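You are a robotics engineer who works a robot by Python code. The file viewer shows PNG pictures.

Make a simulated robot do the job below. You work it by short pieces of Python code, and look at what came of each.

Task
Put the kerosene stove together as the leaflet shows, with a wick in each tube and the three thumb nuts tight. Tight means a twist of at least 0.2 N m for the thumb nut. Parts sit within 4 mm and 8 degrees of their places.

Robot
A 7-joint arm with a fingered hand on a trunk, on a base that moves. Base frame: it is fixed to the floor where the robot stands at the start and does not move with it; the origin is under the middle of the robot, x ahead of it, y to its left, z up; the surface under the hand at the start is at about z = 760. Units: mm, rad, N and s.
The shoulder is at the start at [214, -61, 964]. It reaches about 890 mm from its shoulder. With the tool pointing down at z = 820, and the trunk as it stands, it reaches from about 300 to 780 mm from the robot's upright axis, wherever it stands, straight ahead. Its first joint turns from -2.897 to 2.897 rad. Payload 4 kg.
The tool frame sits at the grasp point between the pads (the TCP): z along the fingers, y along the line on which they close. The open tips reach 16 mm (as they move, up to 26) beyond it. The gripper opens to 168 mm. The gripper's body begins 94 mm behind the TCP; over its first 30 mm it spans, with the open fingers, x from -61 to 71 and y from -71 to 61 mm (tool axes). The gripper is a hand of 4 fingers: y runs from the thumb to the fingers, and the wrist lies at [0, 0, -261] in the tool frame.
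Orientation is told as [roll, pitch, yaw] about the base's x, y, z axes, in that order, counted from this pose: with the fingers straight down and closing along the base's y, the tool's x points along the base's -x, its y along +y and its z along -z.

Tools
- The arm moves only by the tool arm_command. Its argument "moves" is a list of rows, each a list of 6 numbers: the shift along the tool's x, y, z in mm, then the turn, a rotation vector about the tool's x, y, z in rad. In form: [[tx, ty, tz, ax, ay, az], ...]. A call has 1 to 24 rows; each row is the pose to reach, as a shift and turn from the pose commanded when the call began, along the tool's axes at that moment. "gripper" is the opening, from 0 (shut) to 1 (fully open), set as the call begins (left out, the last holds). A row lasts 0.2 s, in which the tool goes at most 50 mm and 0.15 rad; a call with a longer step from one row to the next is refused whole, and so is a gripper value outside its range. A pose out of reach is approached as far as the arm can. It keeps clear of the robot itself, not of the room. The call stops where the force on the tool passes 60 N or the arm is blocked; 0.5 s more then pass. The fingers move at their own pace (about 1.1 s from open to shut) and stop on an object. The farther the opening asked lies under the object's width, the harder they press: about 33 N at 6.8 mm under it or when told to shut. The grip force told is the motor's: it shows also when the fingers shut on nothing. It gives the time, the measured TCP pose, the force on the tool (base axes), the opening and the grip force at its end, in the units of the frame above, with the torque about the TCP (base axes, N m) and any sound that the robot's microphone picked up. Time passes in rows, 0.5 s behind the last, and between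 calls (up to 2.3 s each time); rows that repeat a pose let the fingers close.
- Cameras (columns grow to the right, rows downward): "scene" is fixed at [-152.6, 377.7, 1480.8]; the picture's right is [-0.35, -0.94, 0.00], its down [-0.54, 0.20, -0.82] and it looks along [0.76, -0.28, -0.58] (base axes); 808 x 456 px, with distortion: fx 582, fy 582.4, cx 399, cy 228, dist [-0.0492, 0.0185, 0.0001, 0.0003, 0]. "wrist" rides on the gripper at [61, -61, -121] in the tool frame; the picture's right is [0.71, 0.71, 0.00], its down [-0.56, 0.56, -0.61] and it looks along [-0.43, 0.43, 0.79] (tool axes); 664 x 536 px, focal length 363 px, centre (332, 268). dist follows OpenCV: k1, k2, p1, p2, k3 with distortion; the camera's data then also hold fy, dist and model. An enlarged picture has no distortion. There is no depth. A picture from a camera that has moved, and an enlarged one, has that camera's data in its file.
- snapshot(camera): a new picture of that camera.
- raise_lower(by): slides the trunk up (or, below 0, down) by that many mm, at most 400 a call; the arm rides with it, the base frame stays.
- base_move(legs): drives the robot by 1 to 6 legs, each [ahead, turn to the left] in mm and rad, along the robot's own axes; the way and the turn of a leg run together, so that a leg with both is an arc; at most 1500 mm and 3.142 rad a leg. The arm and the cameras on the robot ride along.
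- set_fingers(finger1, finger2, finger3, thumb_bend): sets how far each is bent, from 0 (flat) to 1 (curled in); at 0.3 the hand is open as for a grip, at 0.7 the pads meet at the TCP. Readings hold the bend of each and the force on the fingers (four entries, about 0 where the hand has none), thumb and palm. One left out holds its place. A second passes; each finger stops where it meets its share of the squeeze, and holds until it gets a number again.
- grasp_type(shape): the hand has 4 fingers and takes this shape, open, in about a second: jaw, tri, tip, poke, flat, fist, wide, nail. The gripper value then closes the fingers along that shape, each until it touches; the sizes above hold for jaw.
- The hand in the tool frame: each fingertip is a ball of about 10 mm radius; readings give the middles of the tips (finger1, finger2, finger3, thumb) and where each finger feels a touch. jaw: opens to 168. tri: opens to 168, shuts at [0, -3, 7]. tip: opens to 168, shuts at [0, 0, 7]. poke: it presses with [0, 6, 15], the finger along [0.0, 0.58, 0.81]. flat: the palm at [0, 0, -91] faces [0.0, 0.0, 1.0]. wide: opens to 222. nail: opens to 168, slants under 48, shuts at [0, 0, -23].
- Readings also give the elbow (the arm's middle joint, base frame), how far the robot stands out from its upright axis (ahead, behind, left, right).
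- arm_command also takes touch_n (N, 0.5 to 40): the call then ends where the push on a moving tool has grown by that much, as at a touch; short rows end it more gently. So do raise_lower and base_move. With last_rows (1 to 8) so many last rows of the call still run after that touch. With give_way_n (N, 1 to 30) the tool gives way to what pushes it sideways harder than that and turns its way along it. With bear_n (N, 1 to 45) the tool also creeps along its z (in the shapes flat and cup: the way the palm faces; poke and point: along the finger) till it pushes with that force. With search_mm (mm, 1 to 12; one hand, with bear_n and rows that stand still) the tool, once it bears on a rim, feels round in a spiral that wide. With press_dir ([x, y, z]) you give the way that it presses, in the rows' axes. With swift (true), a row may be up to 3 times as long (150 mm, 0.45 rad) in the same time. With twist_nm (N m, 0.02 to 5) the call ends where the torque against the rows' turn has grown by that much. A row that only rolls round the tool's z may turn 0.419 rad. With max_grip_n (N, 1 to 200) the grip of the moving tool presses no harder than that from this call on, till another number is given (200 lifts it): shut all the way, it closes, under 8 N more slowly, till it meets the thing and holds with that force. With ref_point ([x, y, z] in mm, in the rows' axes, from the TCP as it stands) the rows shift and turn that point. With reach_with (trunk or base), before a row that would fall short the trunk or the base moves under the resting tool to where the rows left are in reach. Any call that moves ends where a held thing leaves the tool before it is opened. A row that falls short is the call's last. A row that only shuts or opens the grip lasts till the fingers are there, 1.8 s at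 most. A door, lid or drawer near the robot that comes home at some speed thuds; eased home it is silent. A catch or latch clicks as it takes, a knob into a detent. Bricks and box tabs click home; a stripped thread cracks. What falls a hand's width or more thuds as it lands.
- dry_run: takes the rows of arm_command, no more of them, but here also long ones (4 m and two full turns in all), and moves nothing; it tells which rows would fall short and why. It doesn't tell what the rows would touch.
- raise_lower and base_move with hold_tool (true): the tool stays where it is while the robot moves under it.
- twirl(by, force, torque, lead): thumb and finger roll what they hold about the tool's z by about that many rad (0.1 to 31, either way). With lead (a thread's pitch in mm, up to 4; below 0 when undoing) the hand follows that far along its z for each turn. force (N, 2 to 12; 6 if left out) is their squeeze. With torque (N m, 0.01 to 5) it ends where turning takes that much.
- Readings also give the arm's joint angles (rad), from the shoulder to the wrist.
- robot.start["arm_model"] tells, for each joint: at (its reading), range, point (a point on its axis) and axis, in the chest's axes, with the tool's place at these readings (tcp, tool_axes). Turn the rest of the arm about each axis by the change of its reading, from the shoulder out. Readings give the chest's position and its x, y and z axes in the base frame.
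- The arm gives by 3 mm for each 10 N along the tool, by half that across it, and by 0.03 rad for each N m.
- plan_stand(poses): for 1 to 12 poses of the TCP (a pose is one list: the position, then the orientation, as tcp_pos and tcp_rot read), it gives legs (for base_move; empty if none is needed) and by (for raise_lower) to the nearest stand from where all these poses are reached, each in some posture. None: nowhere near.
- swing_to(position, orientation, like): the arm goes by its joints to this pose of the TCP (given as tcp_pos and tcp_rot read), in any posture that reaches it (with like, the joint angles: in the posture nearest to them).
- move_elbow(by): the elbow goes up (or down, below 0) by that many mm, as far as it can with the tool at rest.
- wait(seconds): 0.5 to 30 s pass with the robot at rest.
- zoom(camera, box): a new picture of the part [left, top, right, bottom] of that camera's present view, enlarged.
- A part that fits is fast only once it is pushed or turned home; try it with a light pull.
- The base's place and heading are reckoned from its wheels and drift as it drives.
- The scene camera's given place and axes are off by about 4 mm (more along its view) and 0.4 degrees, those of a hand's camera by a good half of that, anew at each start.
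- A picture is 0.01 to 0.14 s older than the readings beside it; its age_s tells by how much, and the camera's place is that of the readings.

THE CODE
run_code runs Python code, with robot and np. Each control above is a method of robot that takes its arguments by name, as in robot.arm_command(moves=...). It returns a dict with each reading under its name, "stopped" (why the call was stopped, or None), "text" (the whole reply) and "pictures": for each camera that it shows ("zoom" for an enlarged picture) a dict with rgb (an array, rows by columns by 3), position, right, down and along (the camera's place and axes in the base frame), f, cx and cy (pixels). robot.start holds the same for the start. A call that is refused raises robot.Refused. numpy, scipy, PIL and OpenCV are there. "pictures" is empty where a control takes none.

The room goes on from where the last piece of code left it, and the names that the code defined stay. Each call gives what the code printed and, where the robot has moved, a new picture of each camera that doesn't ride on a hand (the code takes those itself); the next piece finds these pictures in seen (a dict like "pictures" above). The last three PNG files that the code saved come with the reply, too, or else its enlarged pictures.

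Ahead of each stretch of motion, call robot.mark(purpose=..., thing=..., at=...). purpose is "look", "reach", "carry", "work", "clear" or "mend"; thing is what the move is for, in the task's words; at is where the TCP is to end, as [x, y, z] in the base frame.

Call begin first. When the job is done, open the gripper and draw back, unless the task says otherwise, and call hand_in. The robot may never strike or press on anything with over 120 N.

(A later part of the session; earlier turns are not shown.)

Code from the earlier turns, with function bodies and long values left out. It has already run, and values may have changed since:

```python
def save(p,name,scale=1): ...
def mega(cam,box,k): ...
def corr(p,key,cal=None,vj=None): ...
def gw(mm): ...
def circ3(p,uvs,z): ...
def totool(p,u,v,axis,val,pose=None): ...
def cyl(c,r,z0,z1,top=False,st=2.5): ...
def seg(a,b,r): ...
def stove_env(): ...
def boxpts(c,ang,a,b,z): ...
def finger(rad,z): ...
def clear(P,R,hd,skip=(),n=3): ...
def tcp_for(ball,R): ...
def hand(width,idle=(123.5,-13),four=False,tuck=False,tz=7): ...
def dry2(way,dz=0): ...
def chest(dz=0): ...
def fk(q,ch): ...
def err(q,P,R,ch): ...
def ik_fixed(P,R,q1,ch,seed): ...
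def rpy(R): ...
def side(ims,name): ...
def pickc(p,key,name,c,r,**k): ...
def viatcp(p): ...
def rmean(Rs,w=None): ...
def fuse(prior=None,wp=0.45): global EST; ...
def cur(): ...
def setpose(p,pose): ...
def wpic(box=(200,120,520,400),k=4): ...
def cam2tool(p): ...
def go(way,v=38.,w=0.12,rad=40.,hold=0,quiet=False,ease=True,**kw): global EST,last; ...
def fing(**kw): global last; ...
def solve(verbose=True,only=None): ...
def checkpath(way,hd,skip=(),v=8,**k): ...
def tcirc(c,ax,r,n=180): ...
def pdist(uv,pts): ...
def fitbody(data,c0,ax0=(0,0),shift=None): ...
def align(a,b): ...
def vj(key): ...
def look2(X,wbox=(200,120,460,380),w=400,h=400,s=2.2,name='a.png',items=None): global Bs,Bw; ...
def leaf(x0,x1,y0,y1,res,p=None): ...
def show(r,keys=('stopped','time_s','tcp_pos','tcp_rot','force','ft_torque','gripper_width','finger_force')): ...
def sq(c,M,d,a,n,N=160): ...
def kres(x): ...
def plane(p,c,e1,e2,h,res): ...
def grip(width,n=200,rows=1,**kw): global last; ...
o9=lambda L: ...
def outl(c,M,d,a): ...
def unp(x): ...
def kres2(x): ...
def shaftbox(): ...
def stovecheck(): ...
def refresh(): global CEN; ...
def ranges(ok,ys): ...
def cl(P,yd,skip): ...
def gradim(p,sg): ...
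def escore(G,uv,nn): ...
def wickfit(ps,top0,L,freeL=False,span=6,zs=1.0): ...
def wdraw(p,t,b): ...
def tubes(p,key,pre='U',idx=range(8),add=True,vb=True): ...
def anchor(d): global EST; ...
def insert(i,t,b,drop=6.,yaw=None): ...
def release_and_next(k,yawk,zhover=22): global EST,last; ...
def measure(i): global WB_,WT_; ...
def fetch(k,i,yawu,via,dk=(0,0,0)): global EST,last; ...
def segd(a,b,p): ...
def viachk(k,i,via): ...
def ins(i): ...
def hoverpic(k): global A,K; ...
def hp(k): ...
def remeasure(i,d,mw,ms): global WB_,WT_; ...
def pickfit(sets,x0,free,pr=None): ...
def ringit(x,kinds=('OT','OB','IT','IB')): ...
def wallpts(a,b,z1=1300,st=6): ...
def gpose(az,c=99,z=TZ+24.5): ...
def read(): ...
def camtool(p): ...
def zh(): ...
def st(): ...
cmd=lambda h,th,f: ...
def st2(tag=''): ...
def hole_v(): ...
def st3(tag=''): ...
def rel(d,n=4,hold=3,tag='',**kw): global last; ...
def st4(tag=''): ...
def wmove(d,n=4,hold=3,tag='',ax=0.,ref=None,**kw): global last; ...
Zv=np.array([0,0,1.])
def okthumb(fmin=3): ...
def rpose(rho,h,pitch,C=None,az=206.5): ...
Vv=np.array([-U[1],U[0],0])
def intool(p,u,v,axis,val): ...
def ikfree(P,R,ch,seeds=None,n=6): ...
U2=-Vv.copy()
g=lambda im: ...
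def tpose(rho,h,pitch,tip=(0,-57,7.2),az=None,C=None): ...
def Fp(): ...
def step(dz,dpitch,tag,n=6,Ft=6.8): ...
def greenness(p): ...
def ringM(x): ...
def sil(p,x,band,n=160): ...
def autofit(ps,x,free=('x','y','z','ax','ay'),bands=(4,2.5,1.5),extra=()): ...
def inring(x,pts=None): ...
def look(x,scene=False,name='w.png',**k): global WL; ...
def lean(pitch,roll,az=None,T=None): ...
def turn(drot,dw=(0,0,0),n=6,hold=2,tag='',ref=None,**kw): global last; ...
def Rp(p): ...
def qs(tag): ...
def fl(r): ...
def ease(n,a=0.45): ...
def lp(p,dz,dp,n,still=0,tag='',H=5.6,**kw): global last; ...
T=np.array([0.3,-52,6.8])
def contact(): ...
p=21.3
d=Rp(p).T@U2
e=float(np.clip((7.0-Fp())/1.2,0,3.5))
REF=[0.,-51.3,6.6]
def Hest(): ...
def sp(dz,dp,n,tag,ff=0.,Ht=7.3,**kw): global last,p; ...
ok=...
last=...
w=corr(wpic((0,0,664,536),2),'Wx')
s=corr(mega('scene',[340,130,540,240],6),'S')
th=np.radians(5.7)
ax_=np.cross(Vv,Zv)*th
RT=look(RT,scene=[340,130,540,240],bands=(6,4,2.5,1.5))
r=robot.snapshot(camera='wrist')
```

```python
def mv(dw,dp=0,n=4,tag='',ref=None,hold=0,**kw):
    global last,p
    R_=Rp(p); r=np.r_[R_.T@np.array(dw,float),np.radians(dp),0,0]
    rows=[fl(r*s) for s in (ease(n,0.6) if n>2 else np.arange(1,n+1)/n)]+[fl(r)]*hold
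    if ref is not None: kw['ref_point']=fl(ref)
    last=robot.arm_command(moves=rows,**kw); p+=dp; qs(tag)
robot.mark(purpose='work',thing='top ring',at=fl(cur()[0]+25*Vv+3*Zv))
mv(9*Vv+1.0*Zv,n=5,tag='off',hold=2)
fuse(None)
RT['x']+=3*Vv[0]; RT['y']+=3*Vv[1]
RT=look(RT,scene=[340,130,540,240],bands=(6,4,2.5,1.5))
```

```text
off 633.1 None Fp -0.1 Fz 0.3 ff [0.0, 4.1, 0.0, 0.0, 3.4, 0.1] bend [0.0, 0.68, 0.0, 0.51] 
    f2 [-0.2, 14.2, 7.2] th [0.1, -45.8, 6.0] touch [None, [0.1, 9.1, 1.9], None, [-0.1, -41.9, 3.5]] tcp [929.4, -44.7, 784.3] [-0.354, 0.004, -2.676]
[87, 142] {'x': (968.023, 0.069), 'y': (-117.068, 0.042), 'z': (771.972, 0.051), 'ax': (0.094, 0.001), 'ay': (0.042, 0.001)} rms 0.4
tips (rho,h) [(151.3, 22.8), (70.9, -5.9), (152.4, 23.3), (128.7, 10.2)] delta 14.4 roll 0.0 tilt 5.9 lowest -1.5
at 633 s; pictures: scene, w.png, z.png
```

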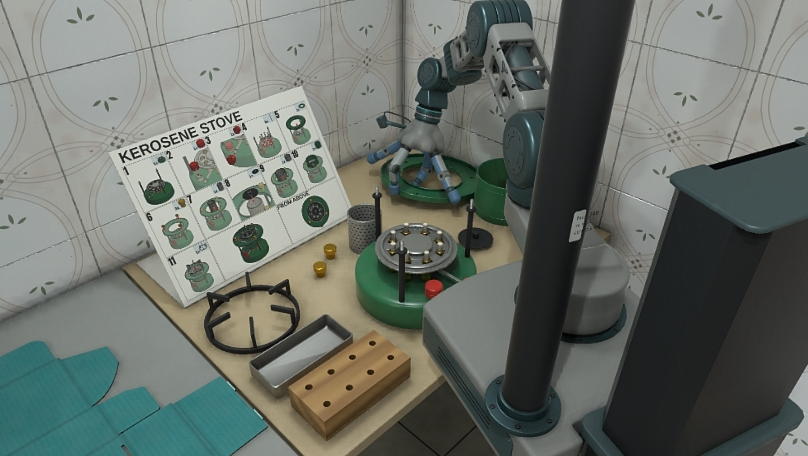

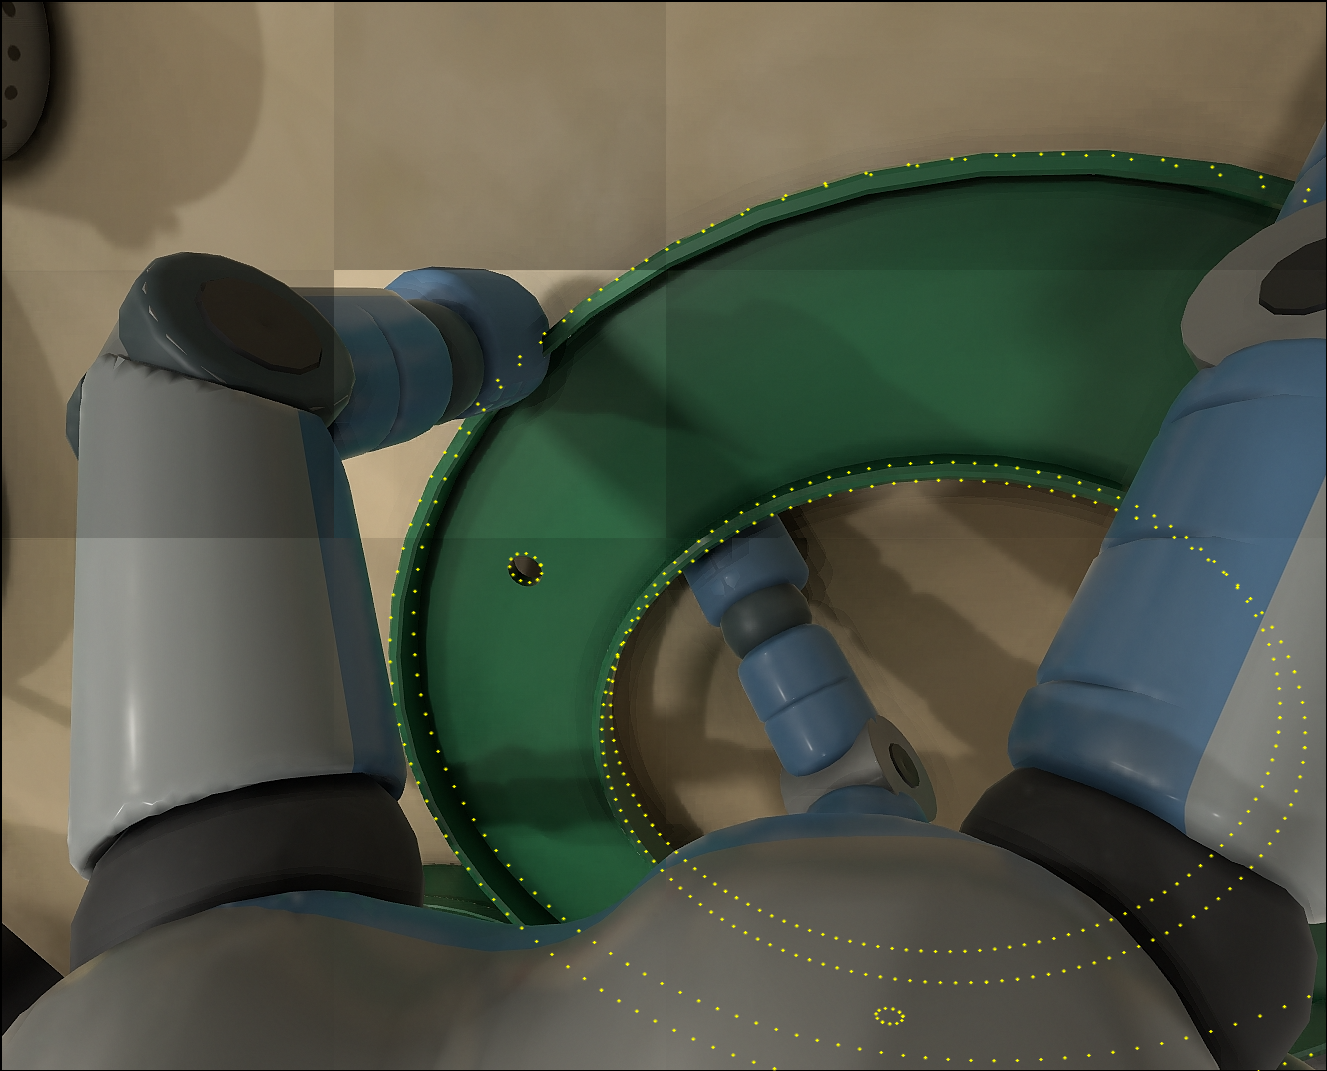

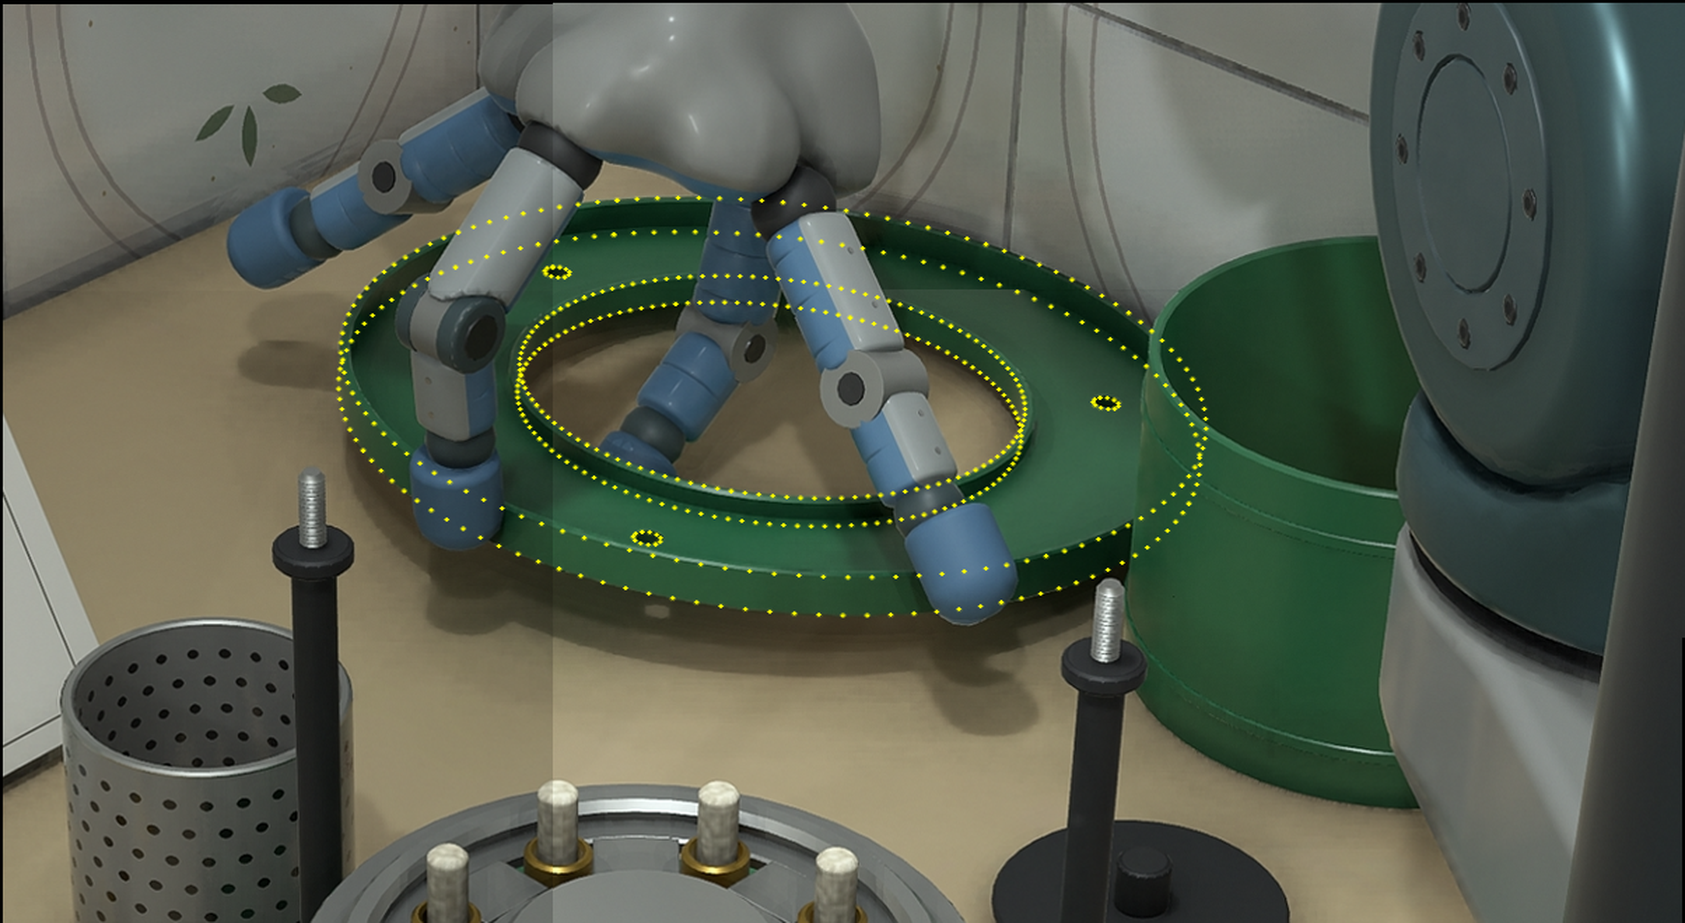

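```python
mv(20*Vv+2.0*Zv,n=8,tag='drag',hold=0)
b=[0.12,0.12]
for i in range(5):
    kw={}
    ff=last['finger forces']
    if ff[0]<0.5: kw['finger1']=b[0]; b[0]+=0.025
    if ff[2]<0.5: kw['finger3']=b[1]; b[1]+=0.025
    if not kw or ff[1]<1.5: break
    last=robot.set_fingers(**kw); qs('side %s'%kw); print('    ',last['fingertips'][0],last['fingertips'][2])
fuse(None)
RT['x']+=19*Vv[0]; RT['y']+=19*Vv[1]
RT=look(RT,scene=[340,130,540,240],bands=(6,4,2.5,1.5))
```

```text
drag 635.1 None Fp -0.4 Fz -1.8 ff [0.0, 4.6, 0.0, 0.0, 2.9, 0.0] bend [0.0, 0.68, 0.0, 0.51] 
    f2 [-0.2, 14.2, 7.2] th [0.1, -45.8, 6.0] touch [None, [-0.2, 9.0, 0.9], None, [0.7, -42.1, 4.5]] tcp [923.2, -28.1, 786.6] [-0.356, 0.004, -2.674]
side {'finger1': 0.12, 'finger3': 0.12} 636.0 None Fp -0.4 Fz -2.2 ff [0.0, 4.6, 0.0, 0.0, 3.1, 0.1] bend [0.07, 0.68, 0.07, 0.51] 
    f2 [-0.2, 14.2, 7.2] th [0.1, -45.8, 6.0] touch [None, [-0.6, 9.0, 2.1], None, [0.0, -42.2, 3.1]] tcp [923.3, -28.0, 786.7] [-0.356, 0.004, -2.674]
     [122.0, -0.2, -9.8] [-120.8, -0.6, -10.0]
side {'finger1': 0.145, 'finger3': 0.145} 636.9 None Fp -0.2 Fz -2.0 ff [0.1, 4.6, 0.1, 0.0, 3.1, 0.0] bend [0.05, 0.68, 0.13, 0.51] 
    f2 [-0.2, 14.2, 7.2] th [0.1, -45.8, 6.0] touch [None, [-0.1, 9.0, 1.8], None, [-0.6, -42.2, 3.5]] tcp [923.3, -28.0, 786.7] [-0.356, 0.004, -2.674]
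     [123.0, -0.1, -11.3] [-115.1, -0.2, -6.1]
side {'finger1': 0.16999999999999998, 'finger3': 0.16999999999999998} 637.8 None Fp -0.2 Fz -2.3 ff [0.0, 4.7, 0.3, 0.0, 3.1, 0.0] bend [0.07, 0.68, 0.17, 0.51] 
    f2 [-0.2, 14.2, 7.2] th [0.1, -45.8, 6.0] touch [None, [-0.3, 8.2, 1.8], [-98.7, 5.5, -9.5], [-0.4, -42.1, 4.0]] tcp [923.2, -28.0, 786.7] [-0.356, 0.004, -2.674]
     [121.3, -0.5, -9.8] [-110.8, 0.0, -2.9]
side {'finger1': 0.19499999999999998, 'finger3': 0.19499999999999998} 638.7 None Fp -0.1 Fz -2.1 ff [0.1, 4.5, 1.6, 0.0, 2.8, 0.0] bend [0.09, 0.68, 0.18, 0.51] 
    f2 [-0.2, 14.2, 7.2] th [0.1, -45.8, 6.0] touch [None, [0.5, 9.5, 1.3], [-98.6, 4.3, -6.2], [0.4, -41.7, 3.8]] tcp [923.2, -28.0, 786.7] [-0.356, 0.004, -2.676]
     [119.7, 0.2, -8.2] [-109.6, 0.0, -0.6]
side {'finger1': 0.21999999999999997} 639.6 None Fp -0.0 Fz -2.1 ff [1.2, 4.9, 1.3, 0.1, 2.5, 0.0] bend [0.16, 0.68, 0.17, 0.51] 
    f2 [0.4, 15.2, 6.9] th [0.1, -45.8, 6.0] touch [[100.6, 6.3, -10.1], [0.3, 8.9, 1.8], [-98.8, 5.5, -10.6], [-0.3, -41.0, 4.5]] tcp [923.3, -27.9, 786.8] [-0.356, 0.004, -2.676]
     [111.9, 0.3, -3.8] [-110.8, 0.7, -3.2]
[80, 164] {'x': (961.045, 0.069), 'y': (-100.21, 0.045), 'z': (773.171, 0.05), 'ax': (0.103, 0.001), 'ay': (0.047, 0.001)} rms 0.38
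tips (rho,h) [(137.6, 8.1), (70.3, -5.9), (139.1, 7.4), (129.3, 9.6)] delta 13.9 roll 0.0 tilt 6.5 lowest -1.7
at 640 s; pictures: scene, w.png, z.png
```

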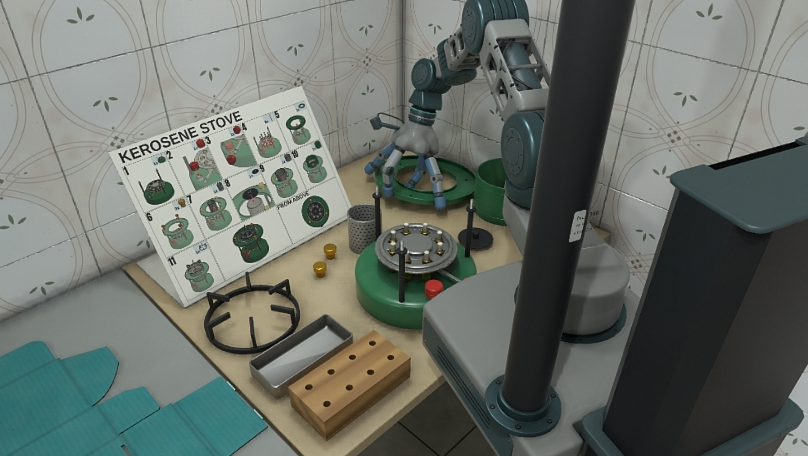

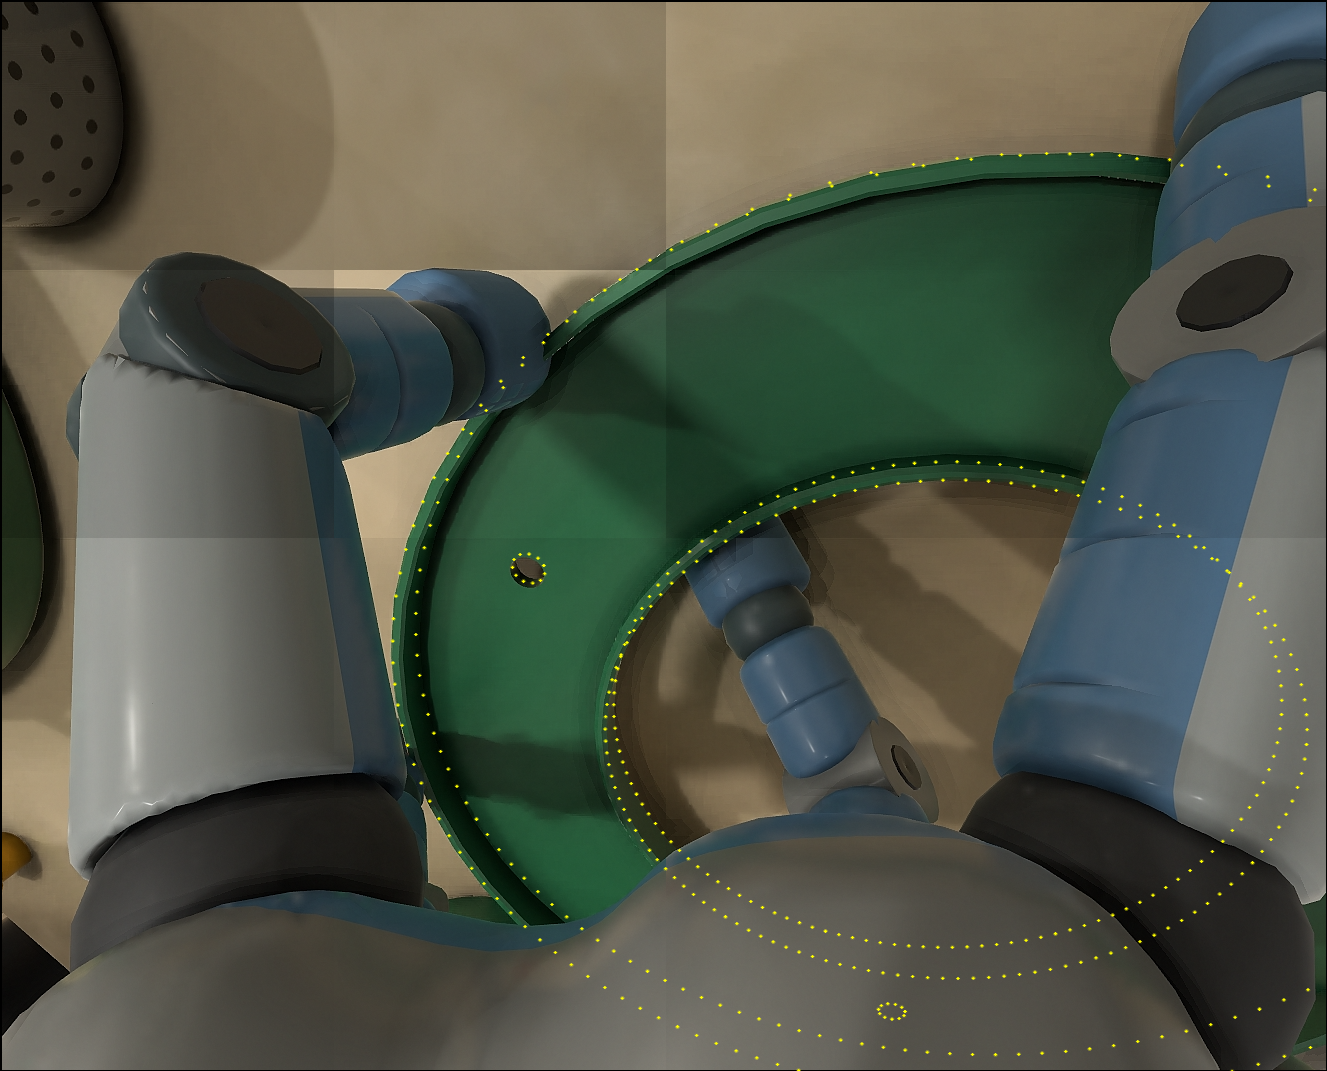

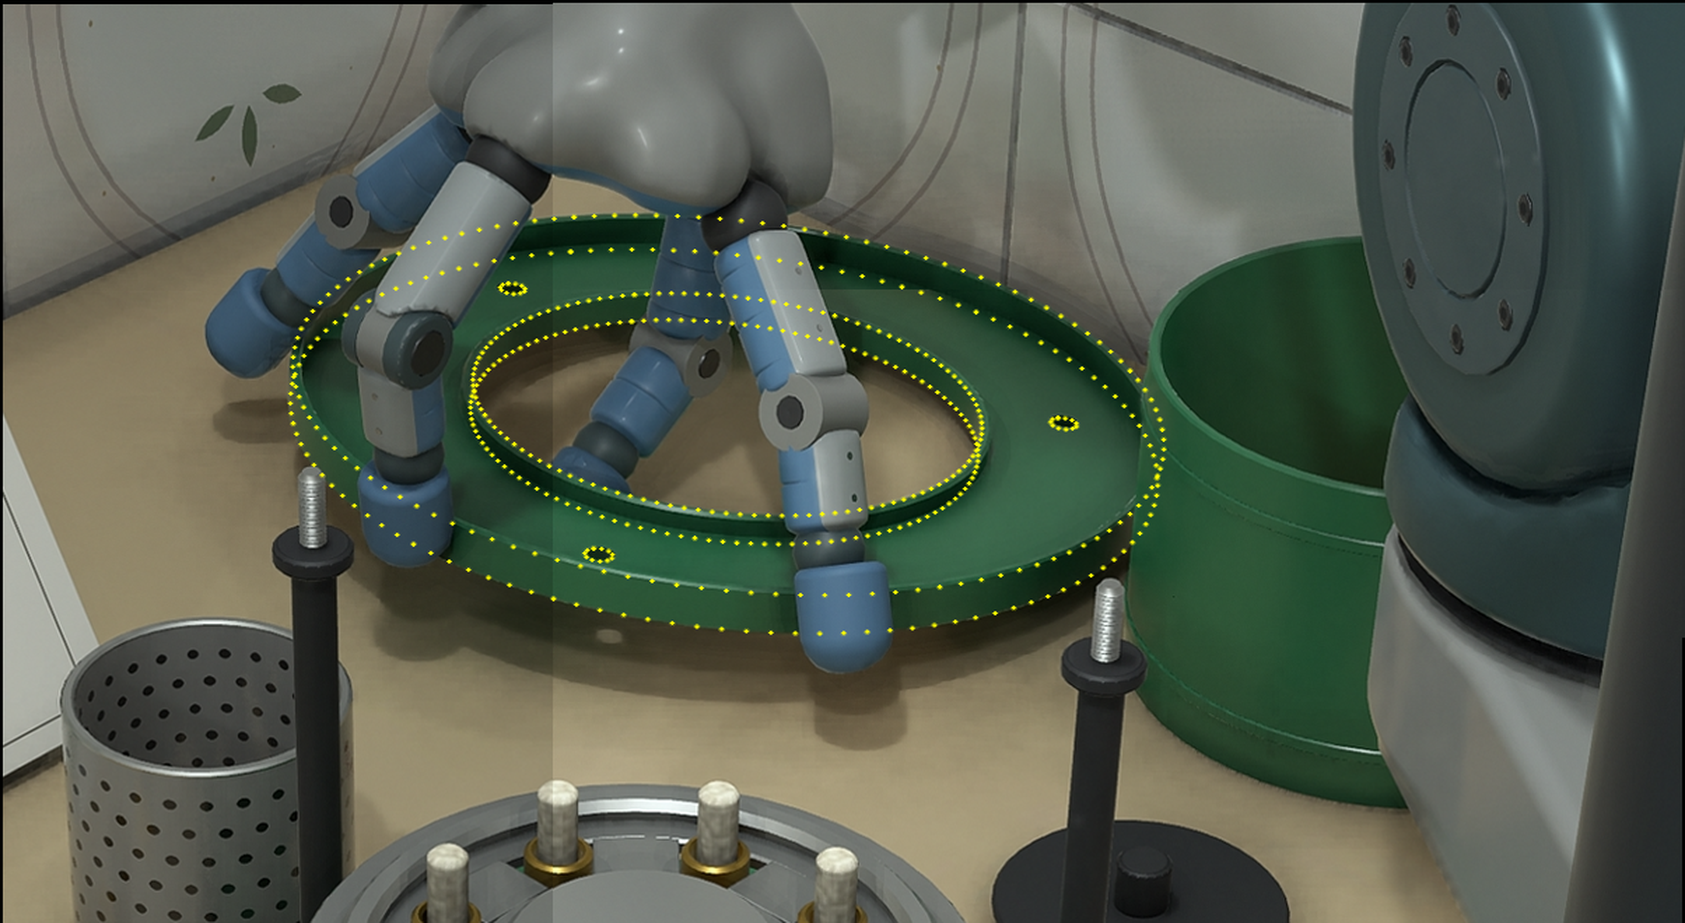

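```python
F2=[0.,9.,1.8]
print(robot.dry_run(moves=[fl(np.r_[Rp(p).T@(30*Vv),np.radians(14),0,0])])['text'][:300])
mv(15*Vv,7,n=7,tag='p1',ref=F2,hold=1)
print('    ',last['fingertips'][0],last['fingertips'][2])
fuse(None)
RT['x']+=15*Vv[0]; RT['y']+=15*Vv[1]
RT=look(RT,scene=[330,130,530,240],bands=(6,4,2.5,1.5))
```

```text
every row is in reach
fingertips at the last pose, as now bent (base frame): [[1009.0, 48.0, 790.0], [911.0, -8.0, 774.0], [810.0, -51.0, 790.0], [890.0, 36.0, 810.0]]
p1 641.7 None Fp -0.0 Fz -2.8 ff [0.9, 3.8, 0.4, 0.0, 1.1, 0.0] bend [0.17, 0.66, 0.18, 0.52] 
    f2 [0.3, 17.9, 8.5] th [0.2, -44.1, 4.9] touch [[100.7, 7.4, -9.6], [0.1, 11.6, 3.0], [-98.3, 4.4, -7.9], [0.1, -39.7, 9.4]] tcp [913.6, -14.2, 789.4] [-0.483, 0.0, -2.679]
     [109.8, 0.4, -2.3] [-108.5, 0.3, -1.5]
[75, 170] {'x': (952.321, 0.065), 'y': (-87.348, 0.042), 'z': (773.399, 0.045), 'ax': (0.097, 0.001), 'ay': (0.046, 0.0)} rms 0.36
tips (rho,h) [(136.4, 9.1), (70.6, -7.2), (137.9, 8.7), (126.9, 18.9)] delta 21.5 roll -0.1 tilt 6.1 lowest -0.6
at 642 s; pictures: scene, w.png, z.png
```

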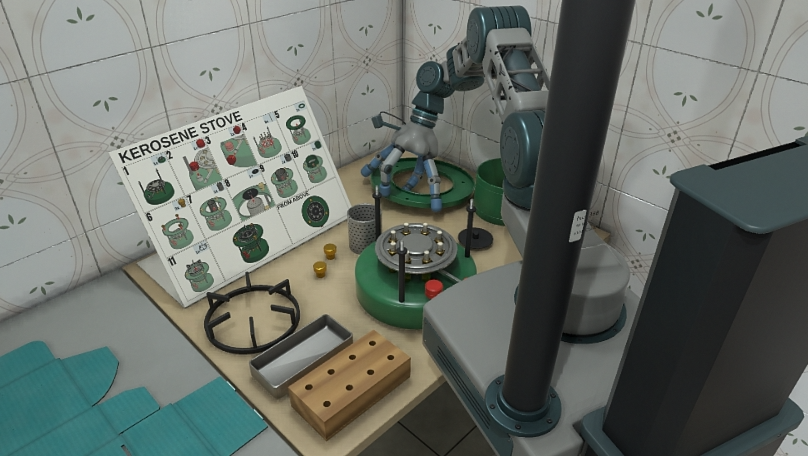

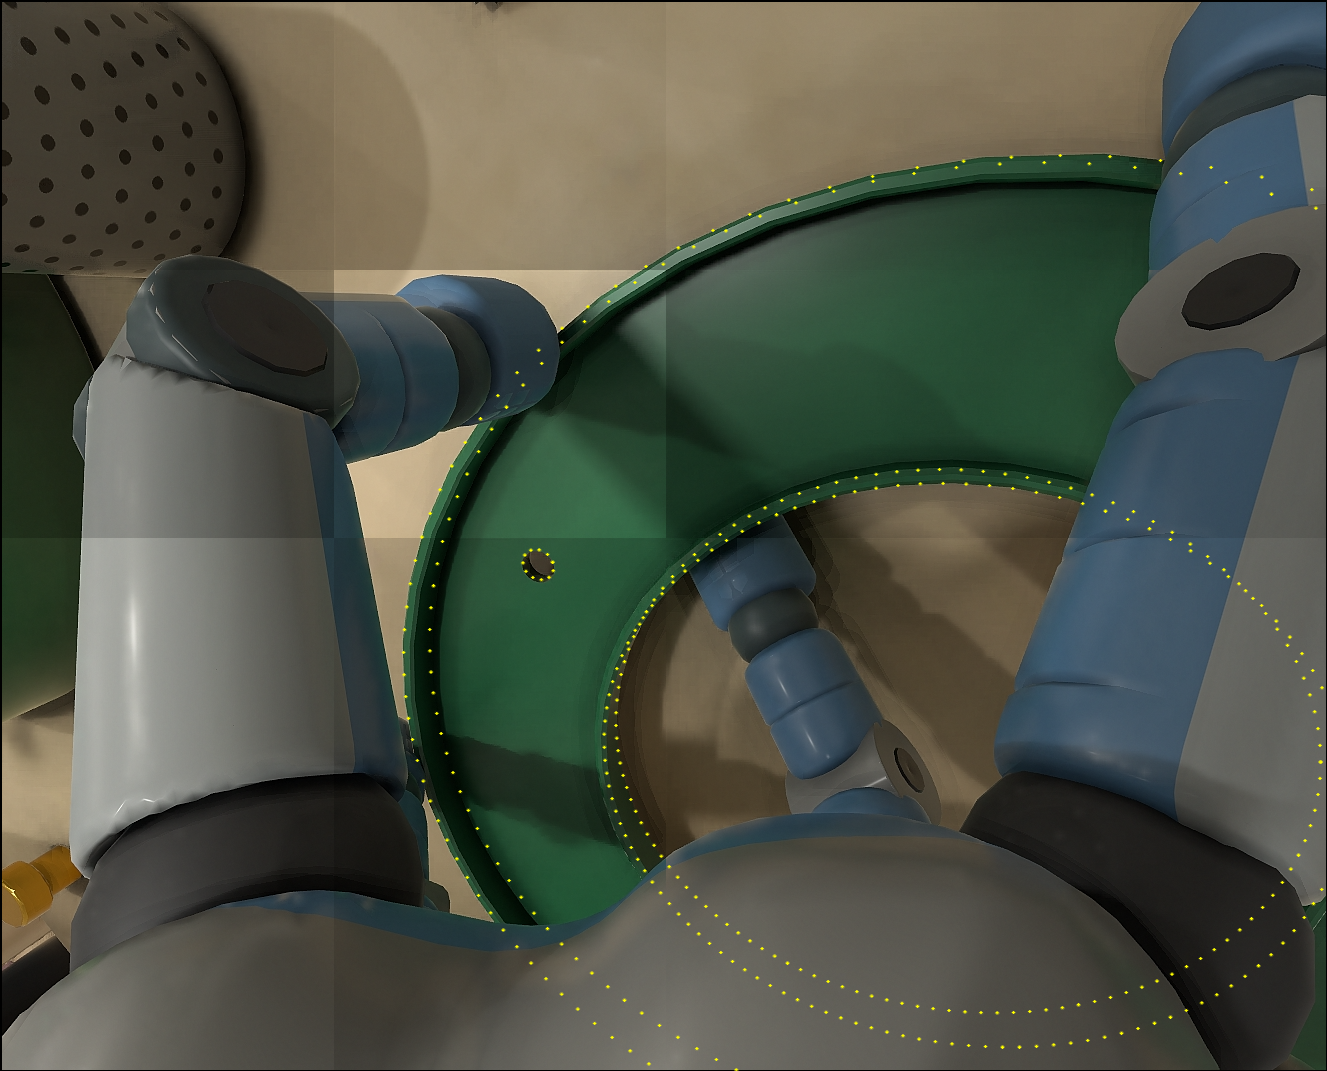

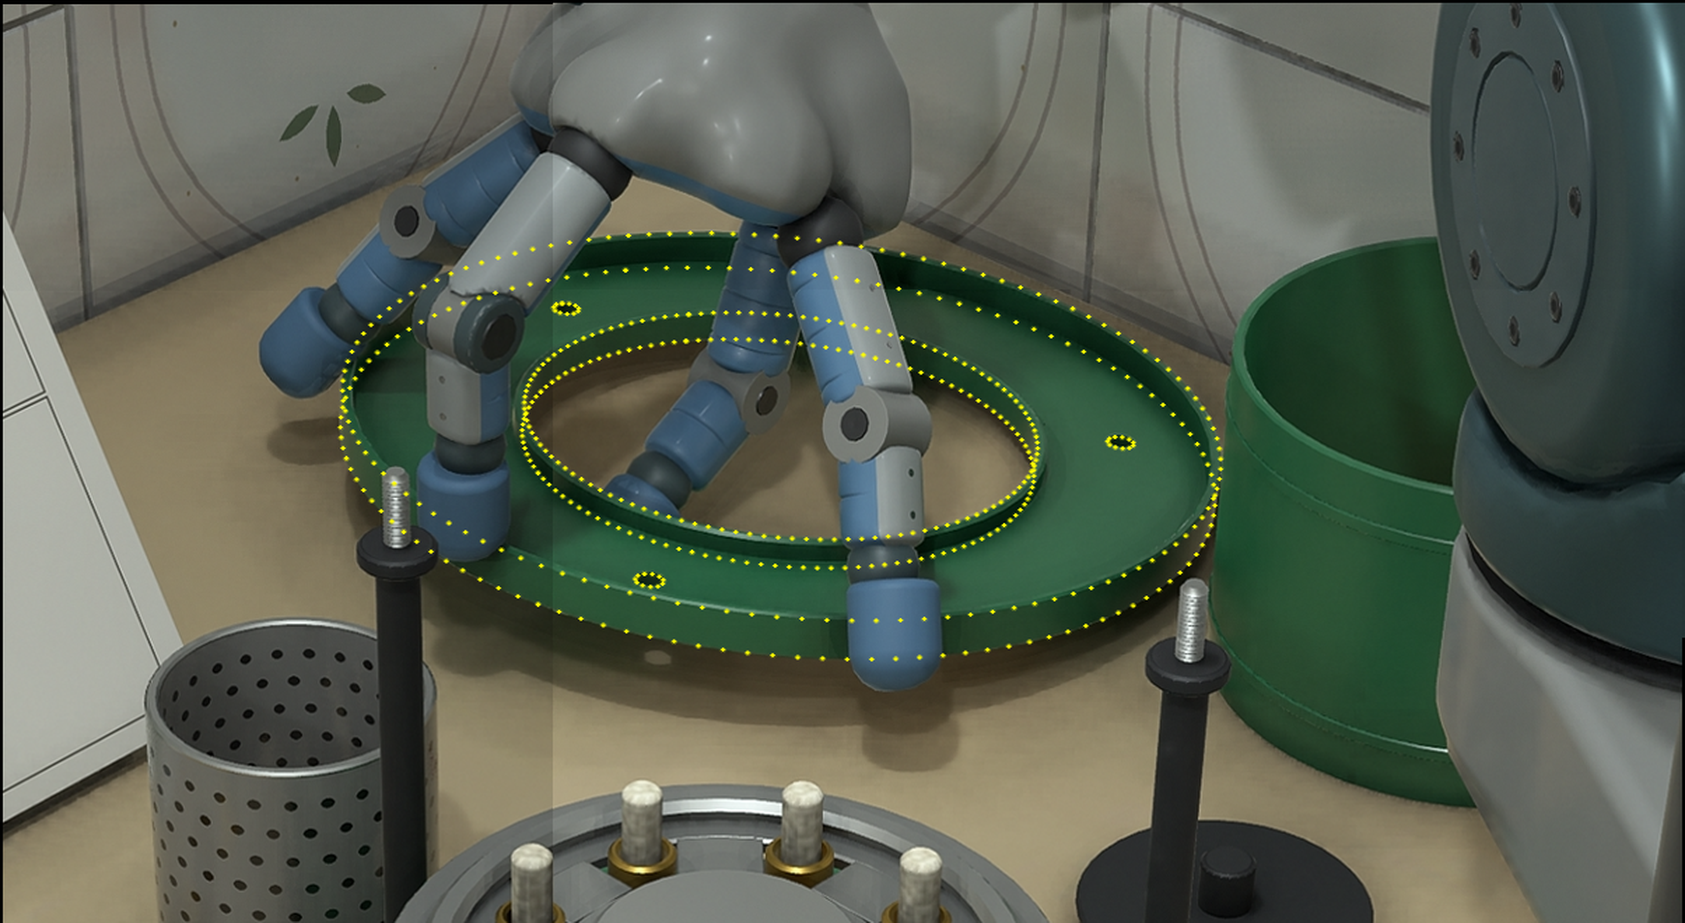

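```python
def fs(): print('    sides',last['fingertips'][0],last['fingertips'][2],'motor',last['finger_force'])
last=robot.arm_command(moves=[[0.]*6]*3,max_grip_n=15); qs('g15'); fs()
fuse(None)
RT=look(RT,scene=[330,130,530,240],bands=(5,3,2,1.5))
```

```text
g15 642.5 None Fp 0.0 Fz -2.2 ff [0.9, 3.8, 0.7, 0.0, 1.0, 0.0] bend [0.17, 0.66, 0.18, 0.52] 
    f2 [0.3, 17.9, 8.5] th [0.2, -44.1, 4.9] touch [[101.0, 6.6, -8.7], [0.2, 12.0, 2.7], [-97.7, 5.2, -6.4], [-0.3, -39.2, 9.1]] tcp [913.6, -14.3, 789.4] [-0.483, 0.0, -2.679]
    sides [110.0, 0.4, -3.0] [-110.0, 0.0, -1.9] motor 2.9
[73, 169] {'x': (952.469, 0.065), 'y': (-87.339, 0.042), 'z': (773.124, 0.045), 'ax': (0.097, 0.001), 'ay': (0.04, 0.0)} rms 0.32
tips (rho,h) [(136.3, 9.5), (70.6, -6.8), (139.3, 10.3), (126.9, 19.4)] delta 21.6 roll -0.4 tilt 6.0 lowest -0.7
at 643 s; pictures: scene, w.png, z.png
```

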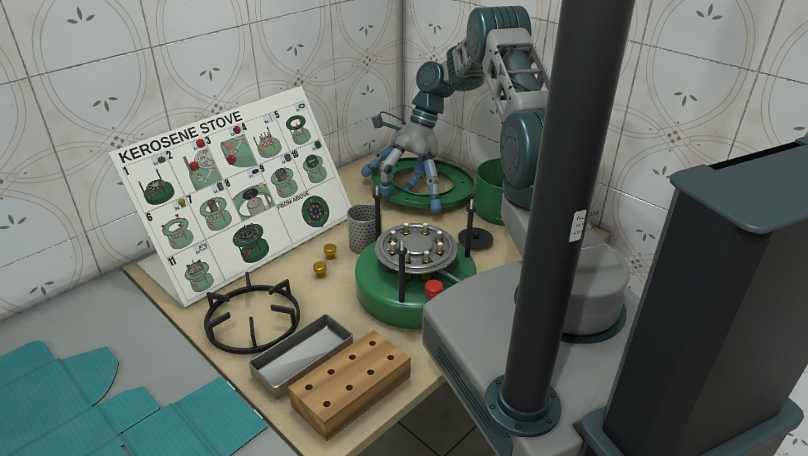

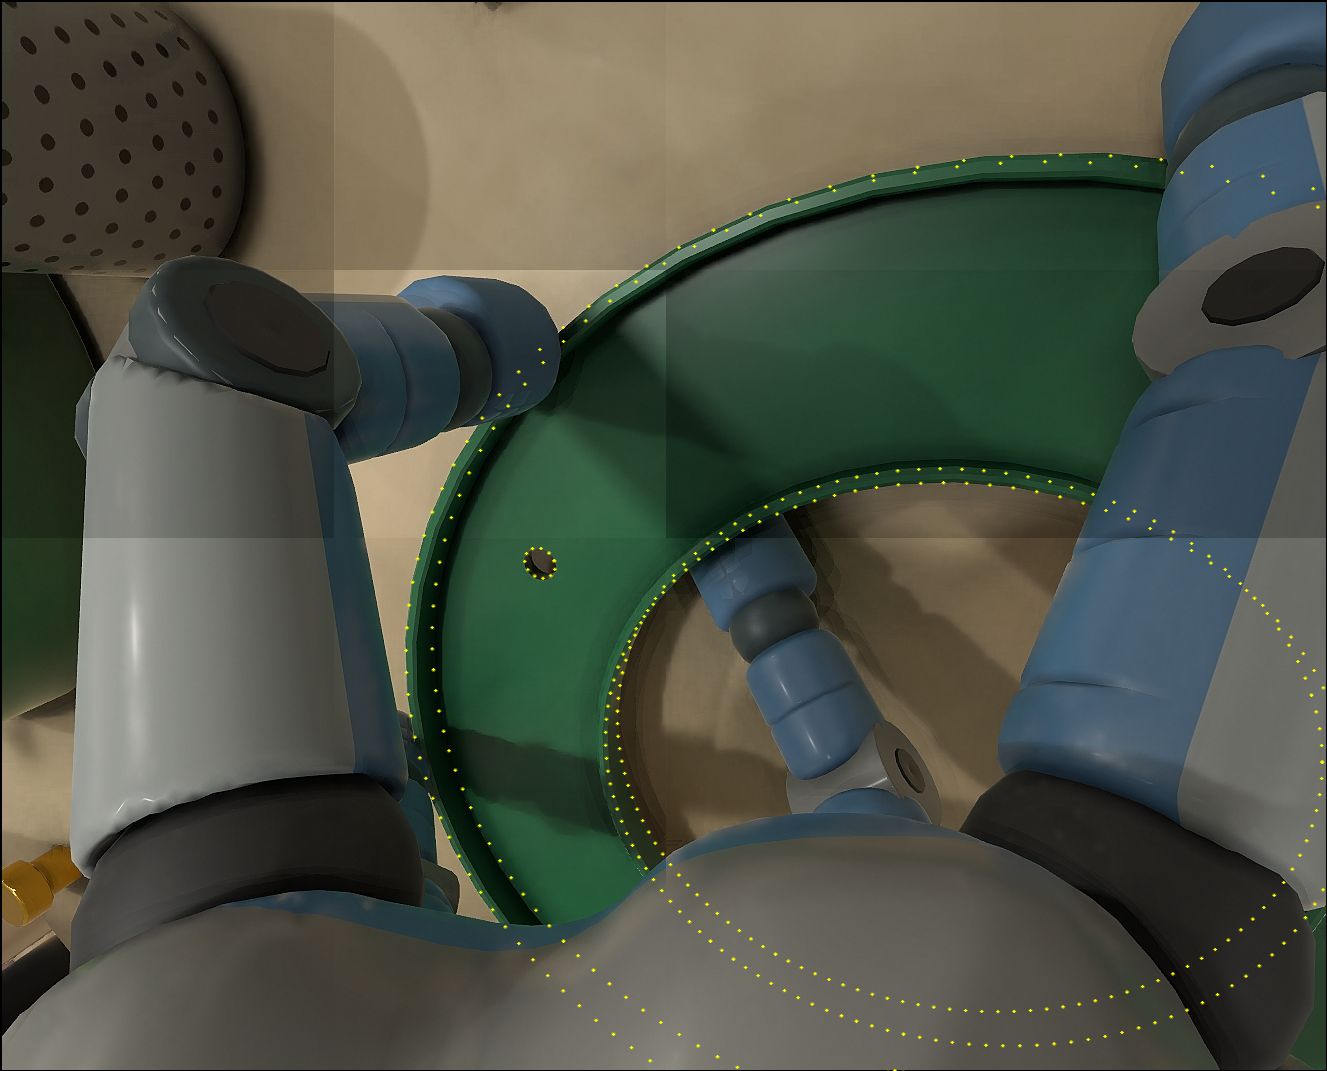

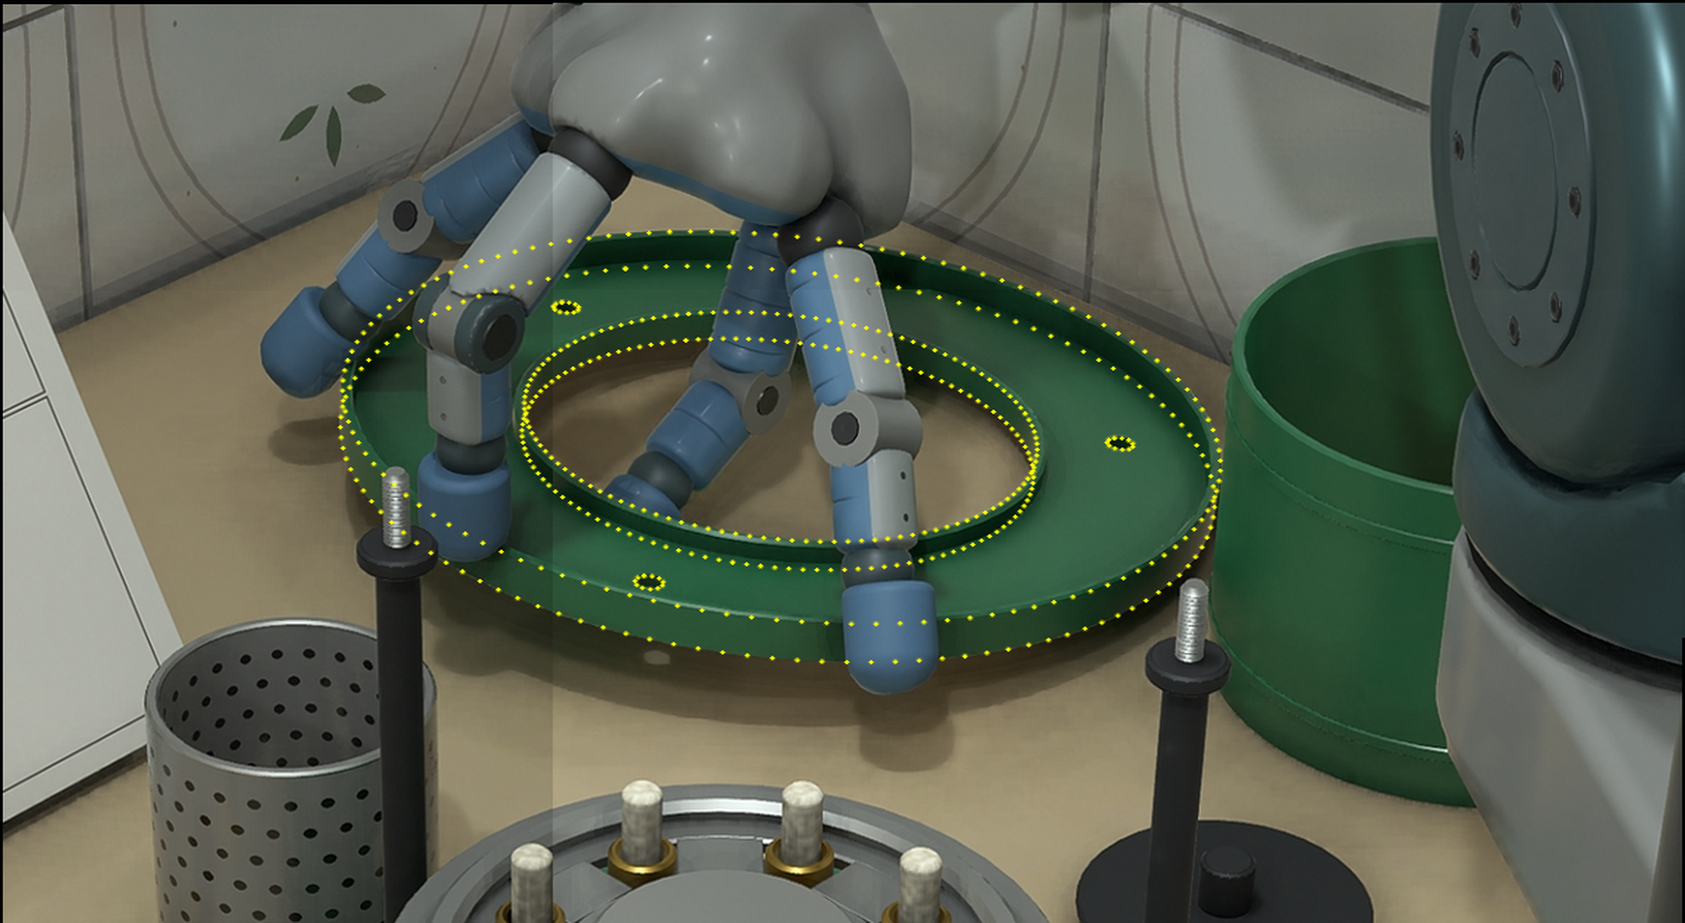

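```python
last=robot.set_fingers(finger2=0.715); qs('f2'); fs()
fuse(None)
RT=look(RT,scene=[330,130,530,240],bands=(5,3,2,1.5))
```

```text
f2 643.8 None Fp -0.3 Fz -2.0 ff [0.8, 2.3, 0.0, 0.1, 0.1, 0.0] bend [0.19, 0.64, 0.19, 0.52] 
    f2 [-0.3, 17.4, 10.8] th [0.2, -42.8, 4.6] touch [[100.2, 7.2, -3.9], [-0.4, 12.5, 6.8], None, None] tcp [913.8, -14.4, 789.4] [-0.481, 0.002, -2.679]
    sides [107.1, 0.3, -1.3] [-107.7, -0.3, -1.0] motor 2.0
[77, 168] {'x': (951.606, 0.059), 'y': (-86.462, 0.044), 'z': (771.066, 0.043), 'ax': (0.08, 0.001), 'ay': (0.037, 0.0)} rms 0.35
tips (rho,h) [(133.9, 12.3), (70.8, -5.3), (136.7, 12.5), (124.1, 23.5)] delta 22.5 roll -0.1 tilt 5.1 lowest -0.6
at 644 s; pictures: scene, w.png, z.png
```

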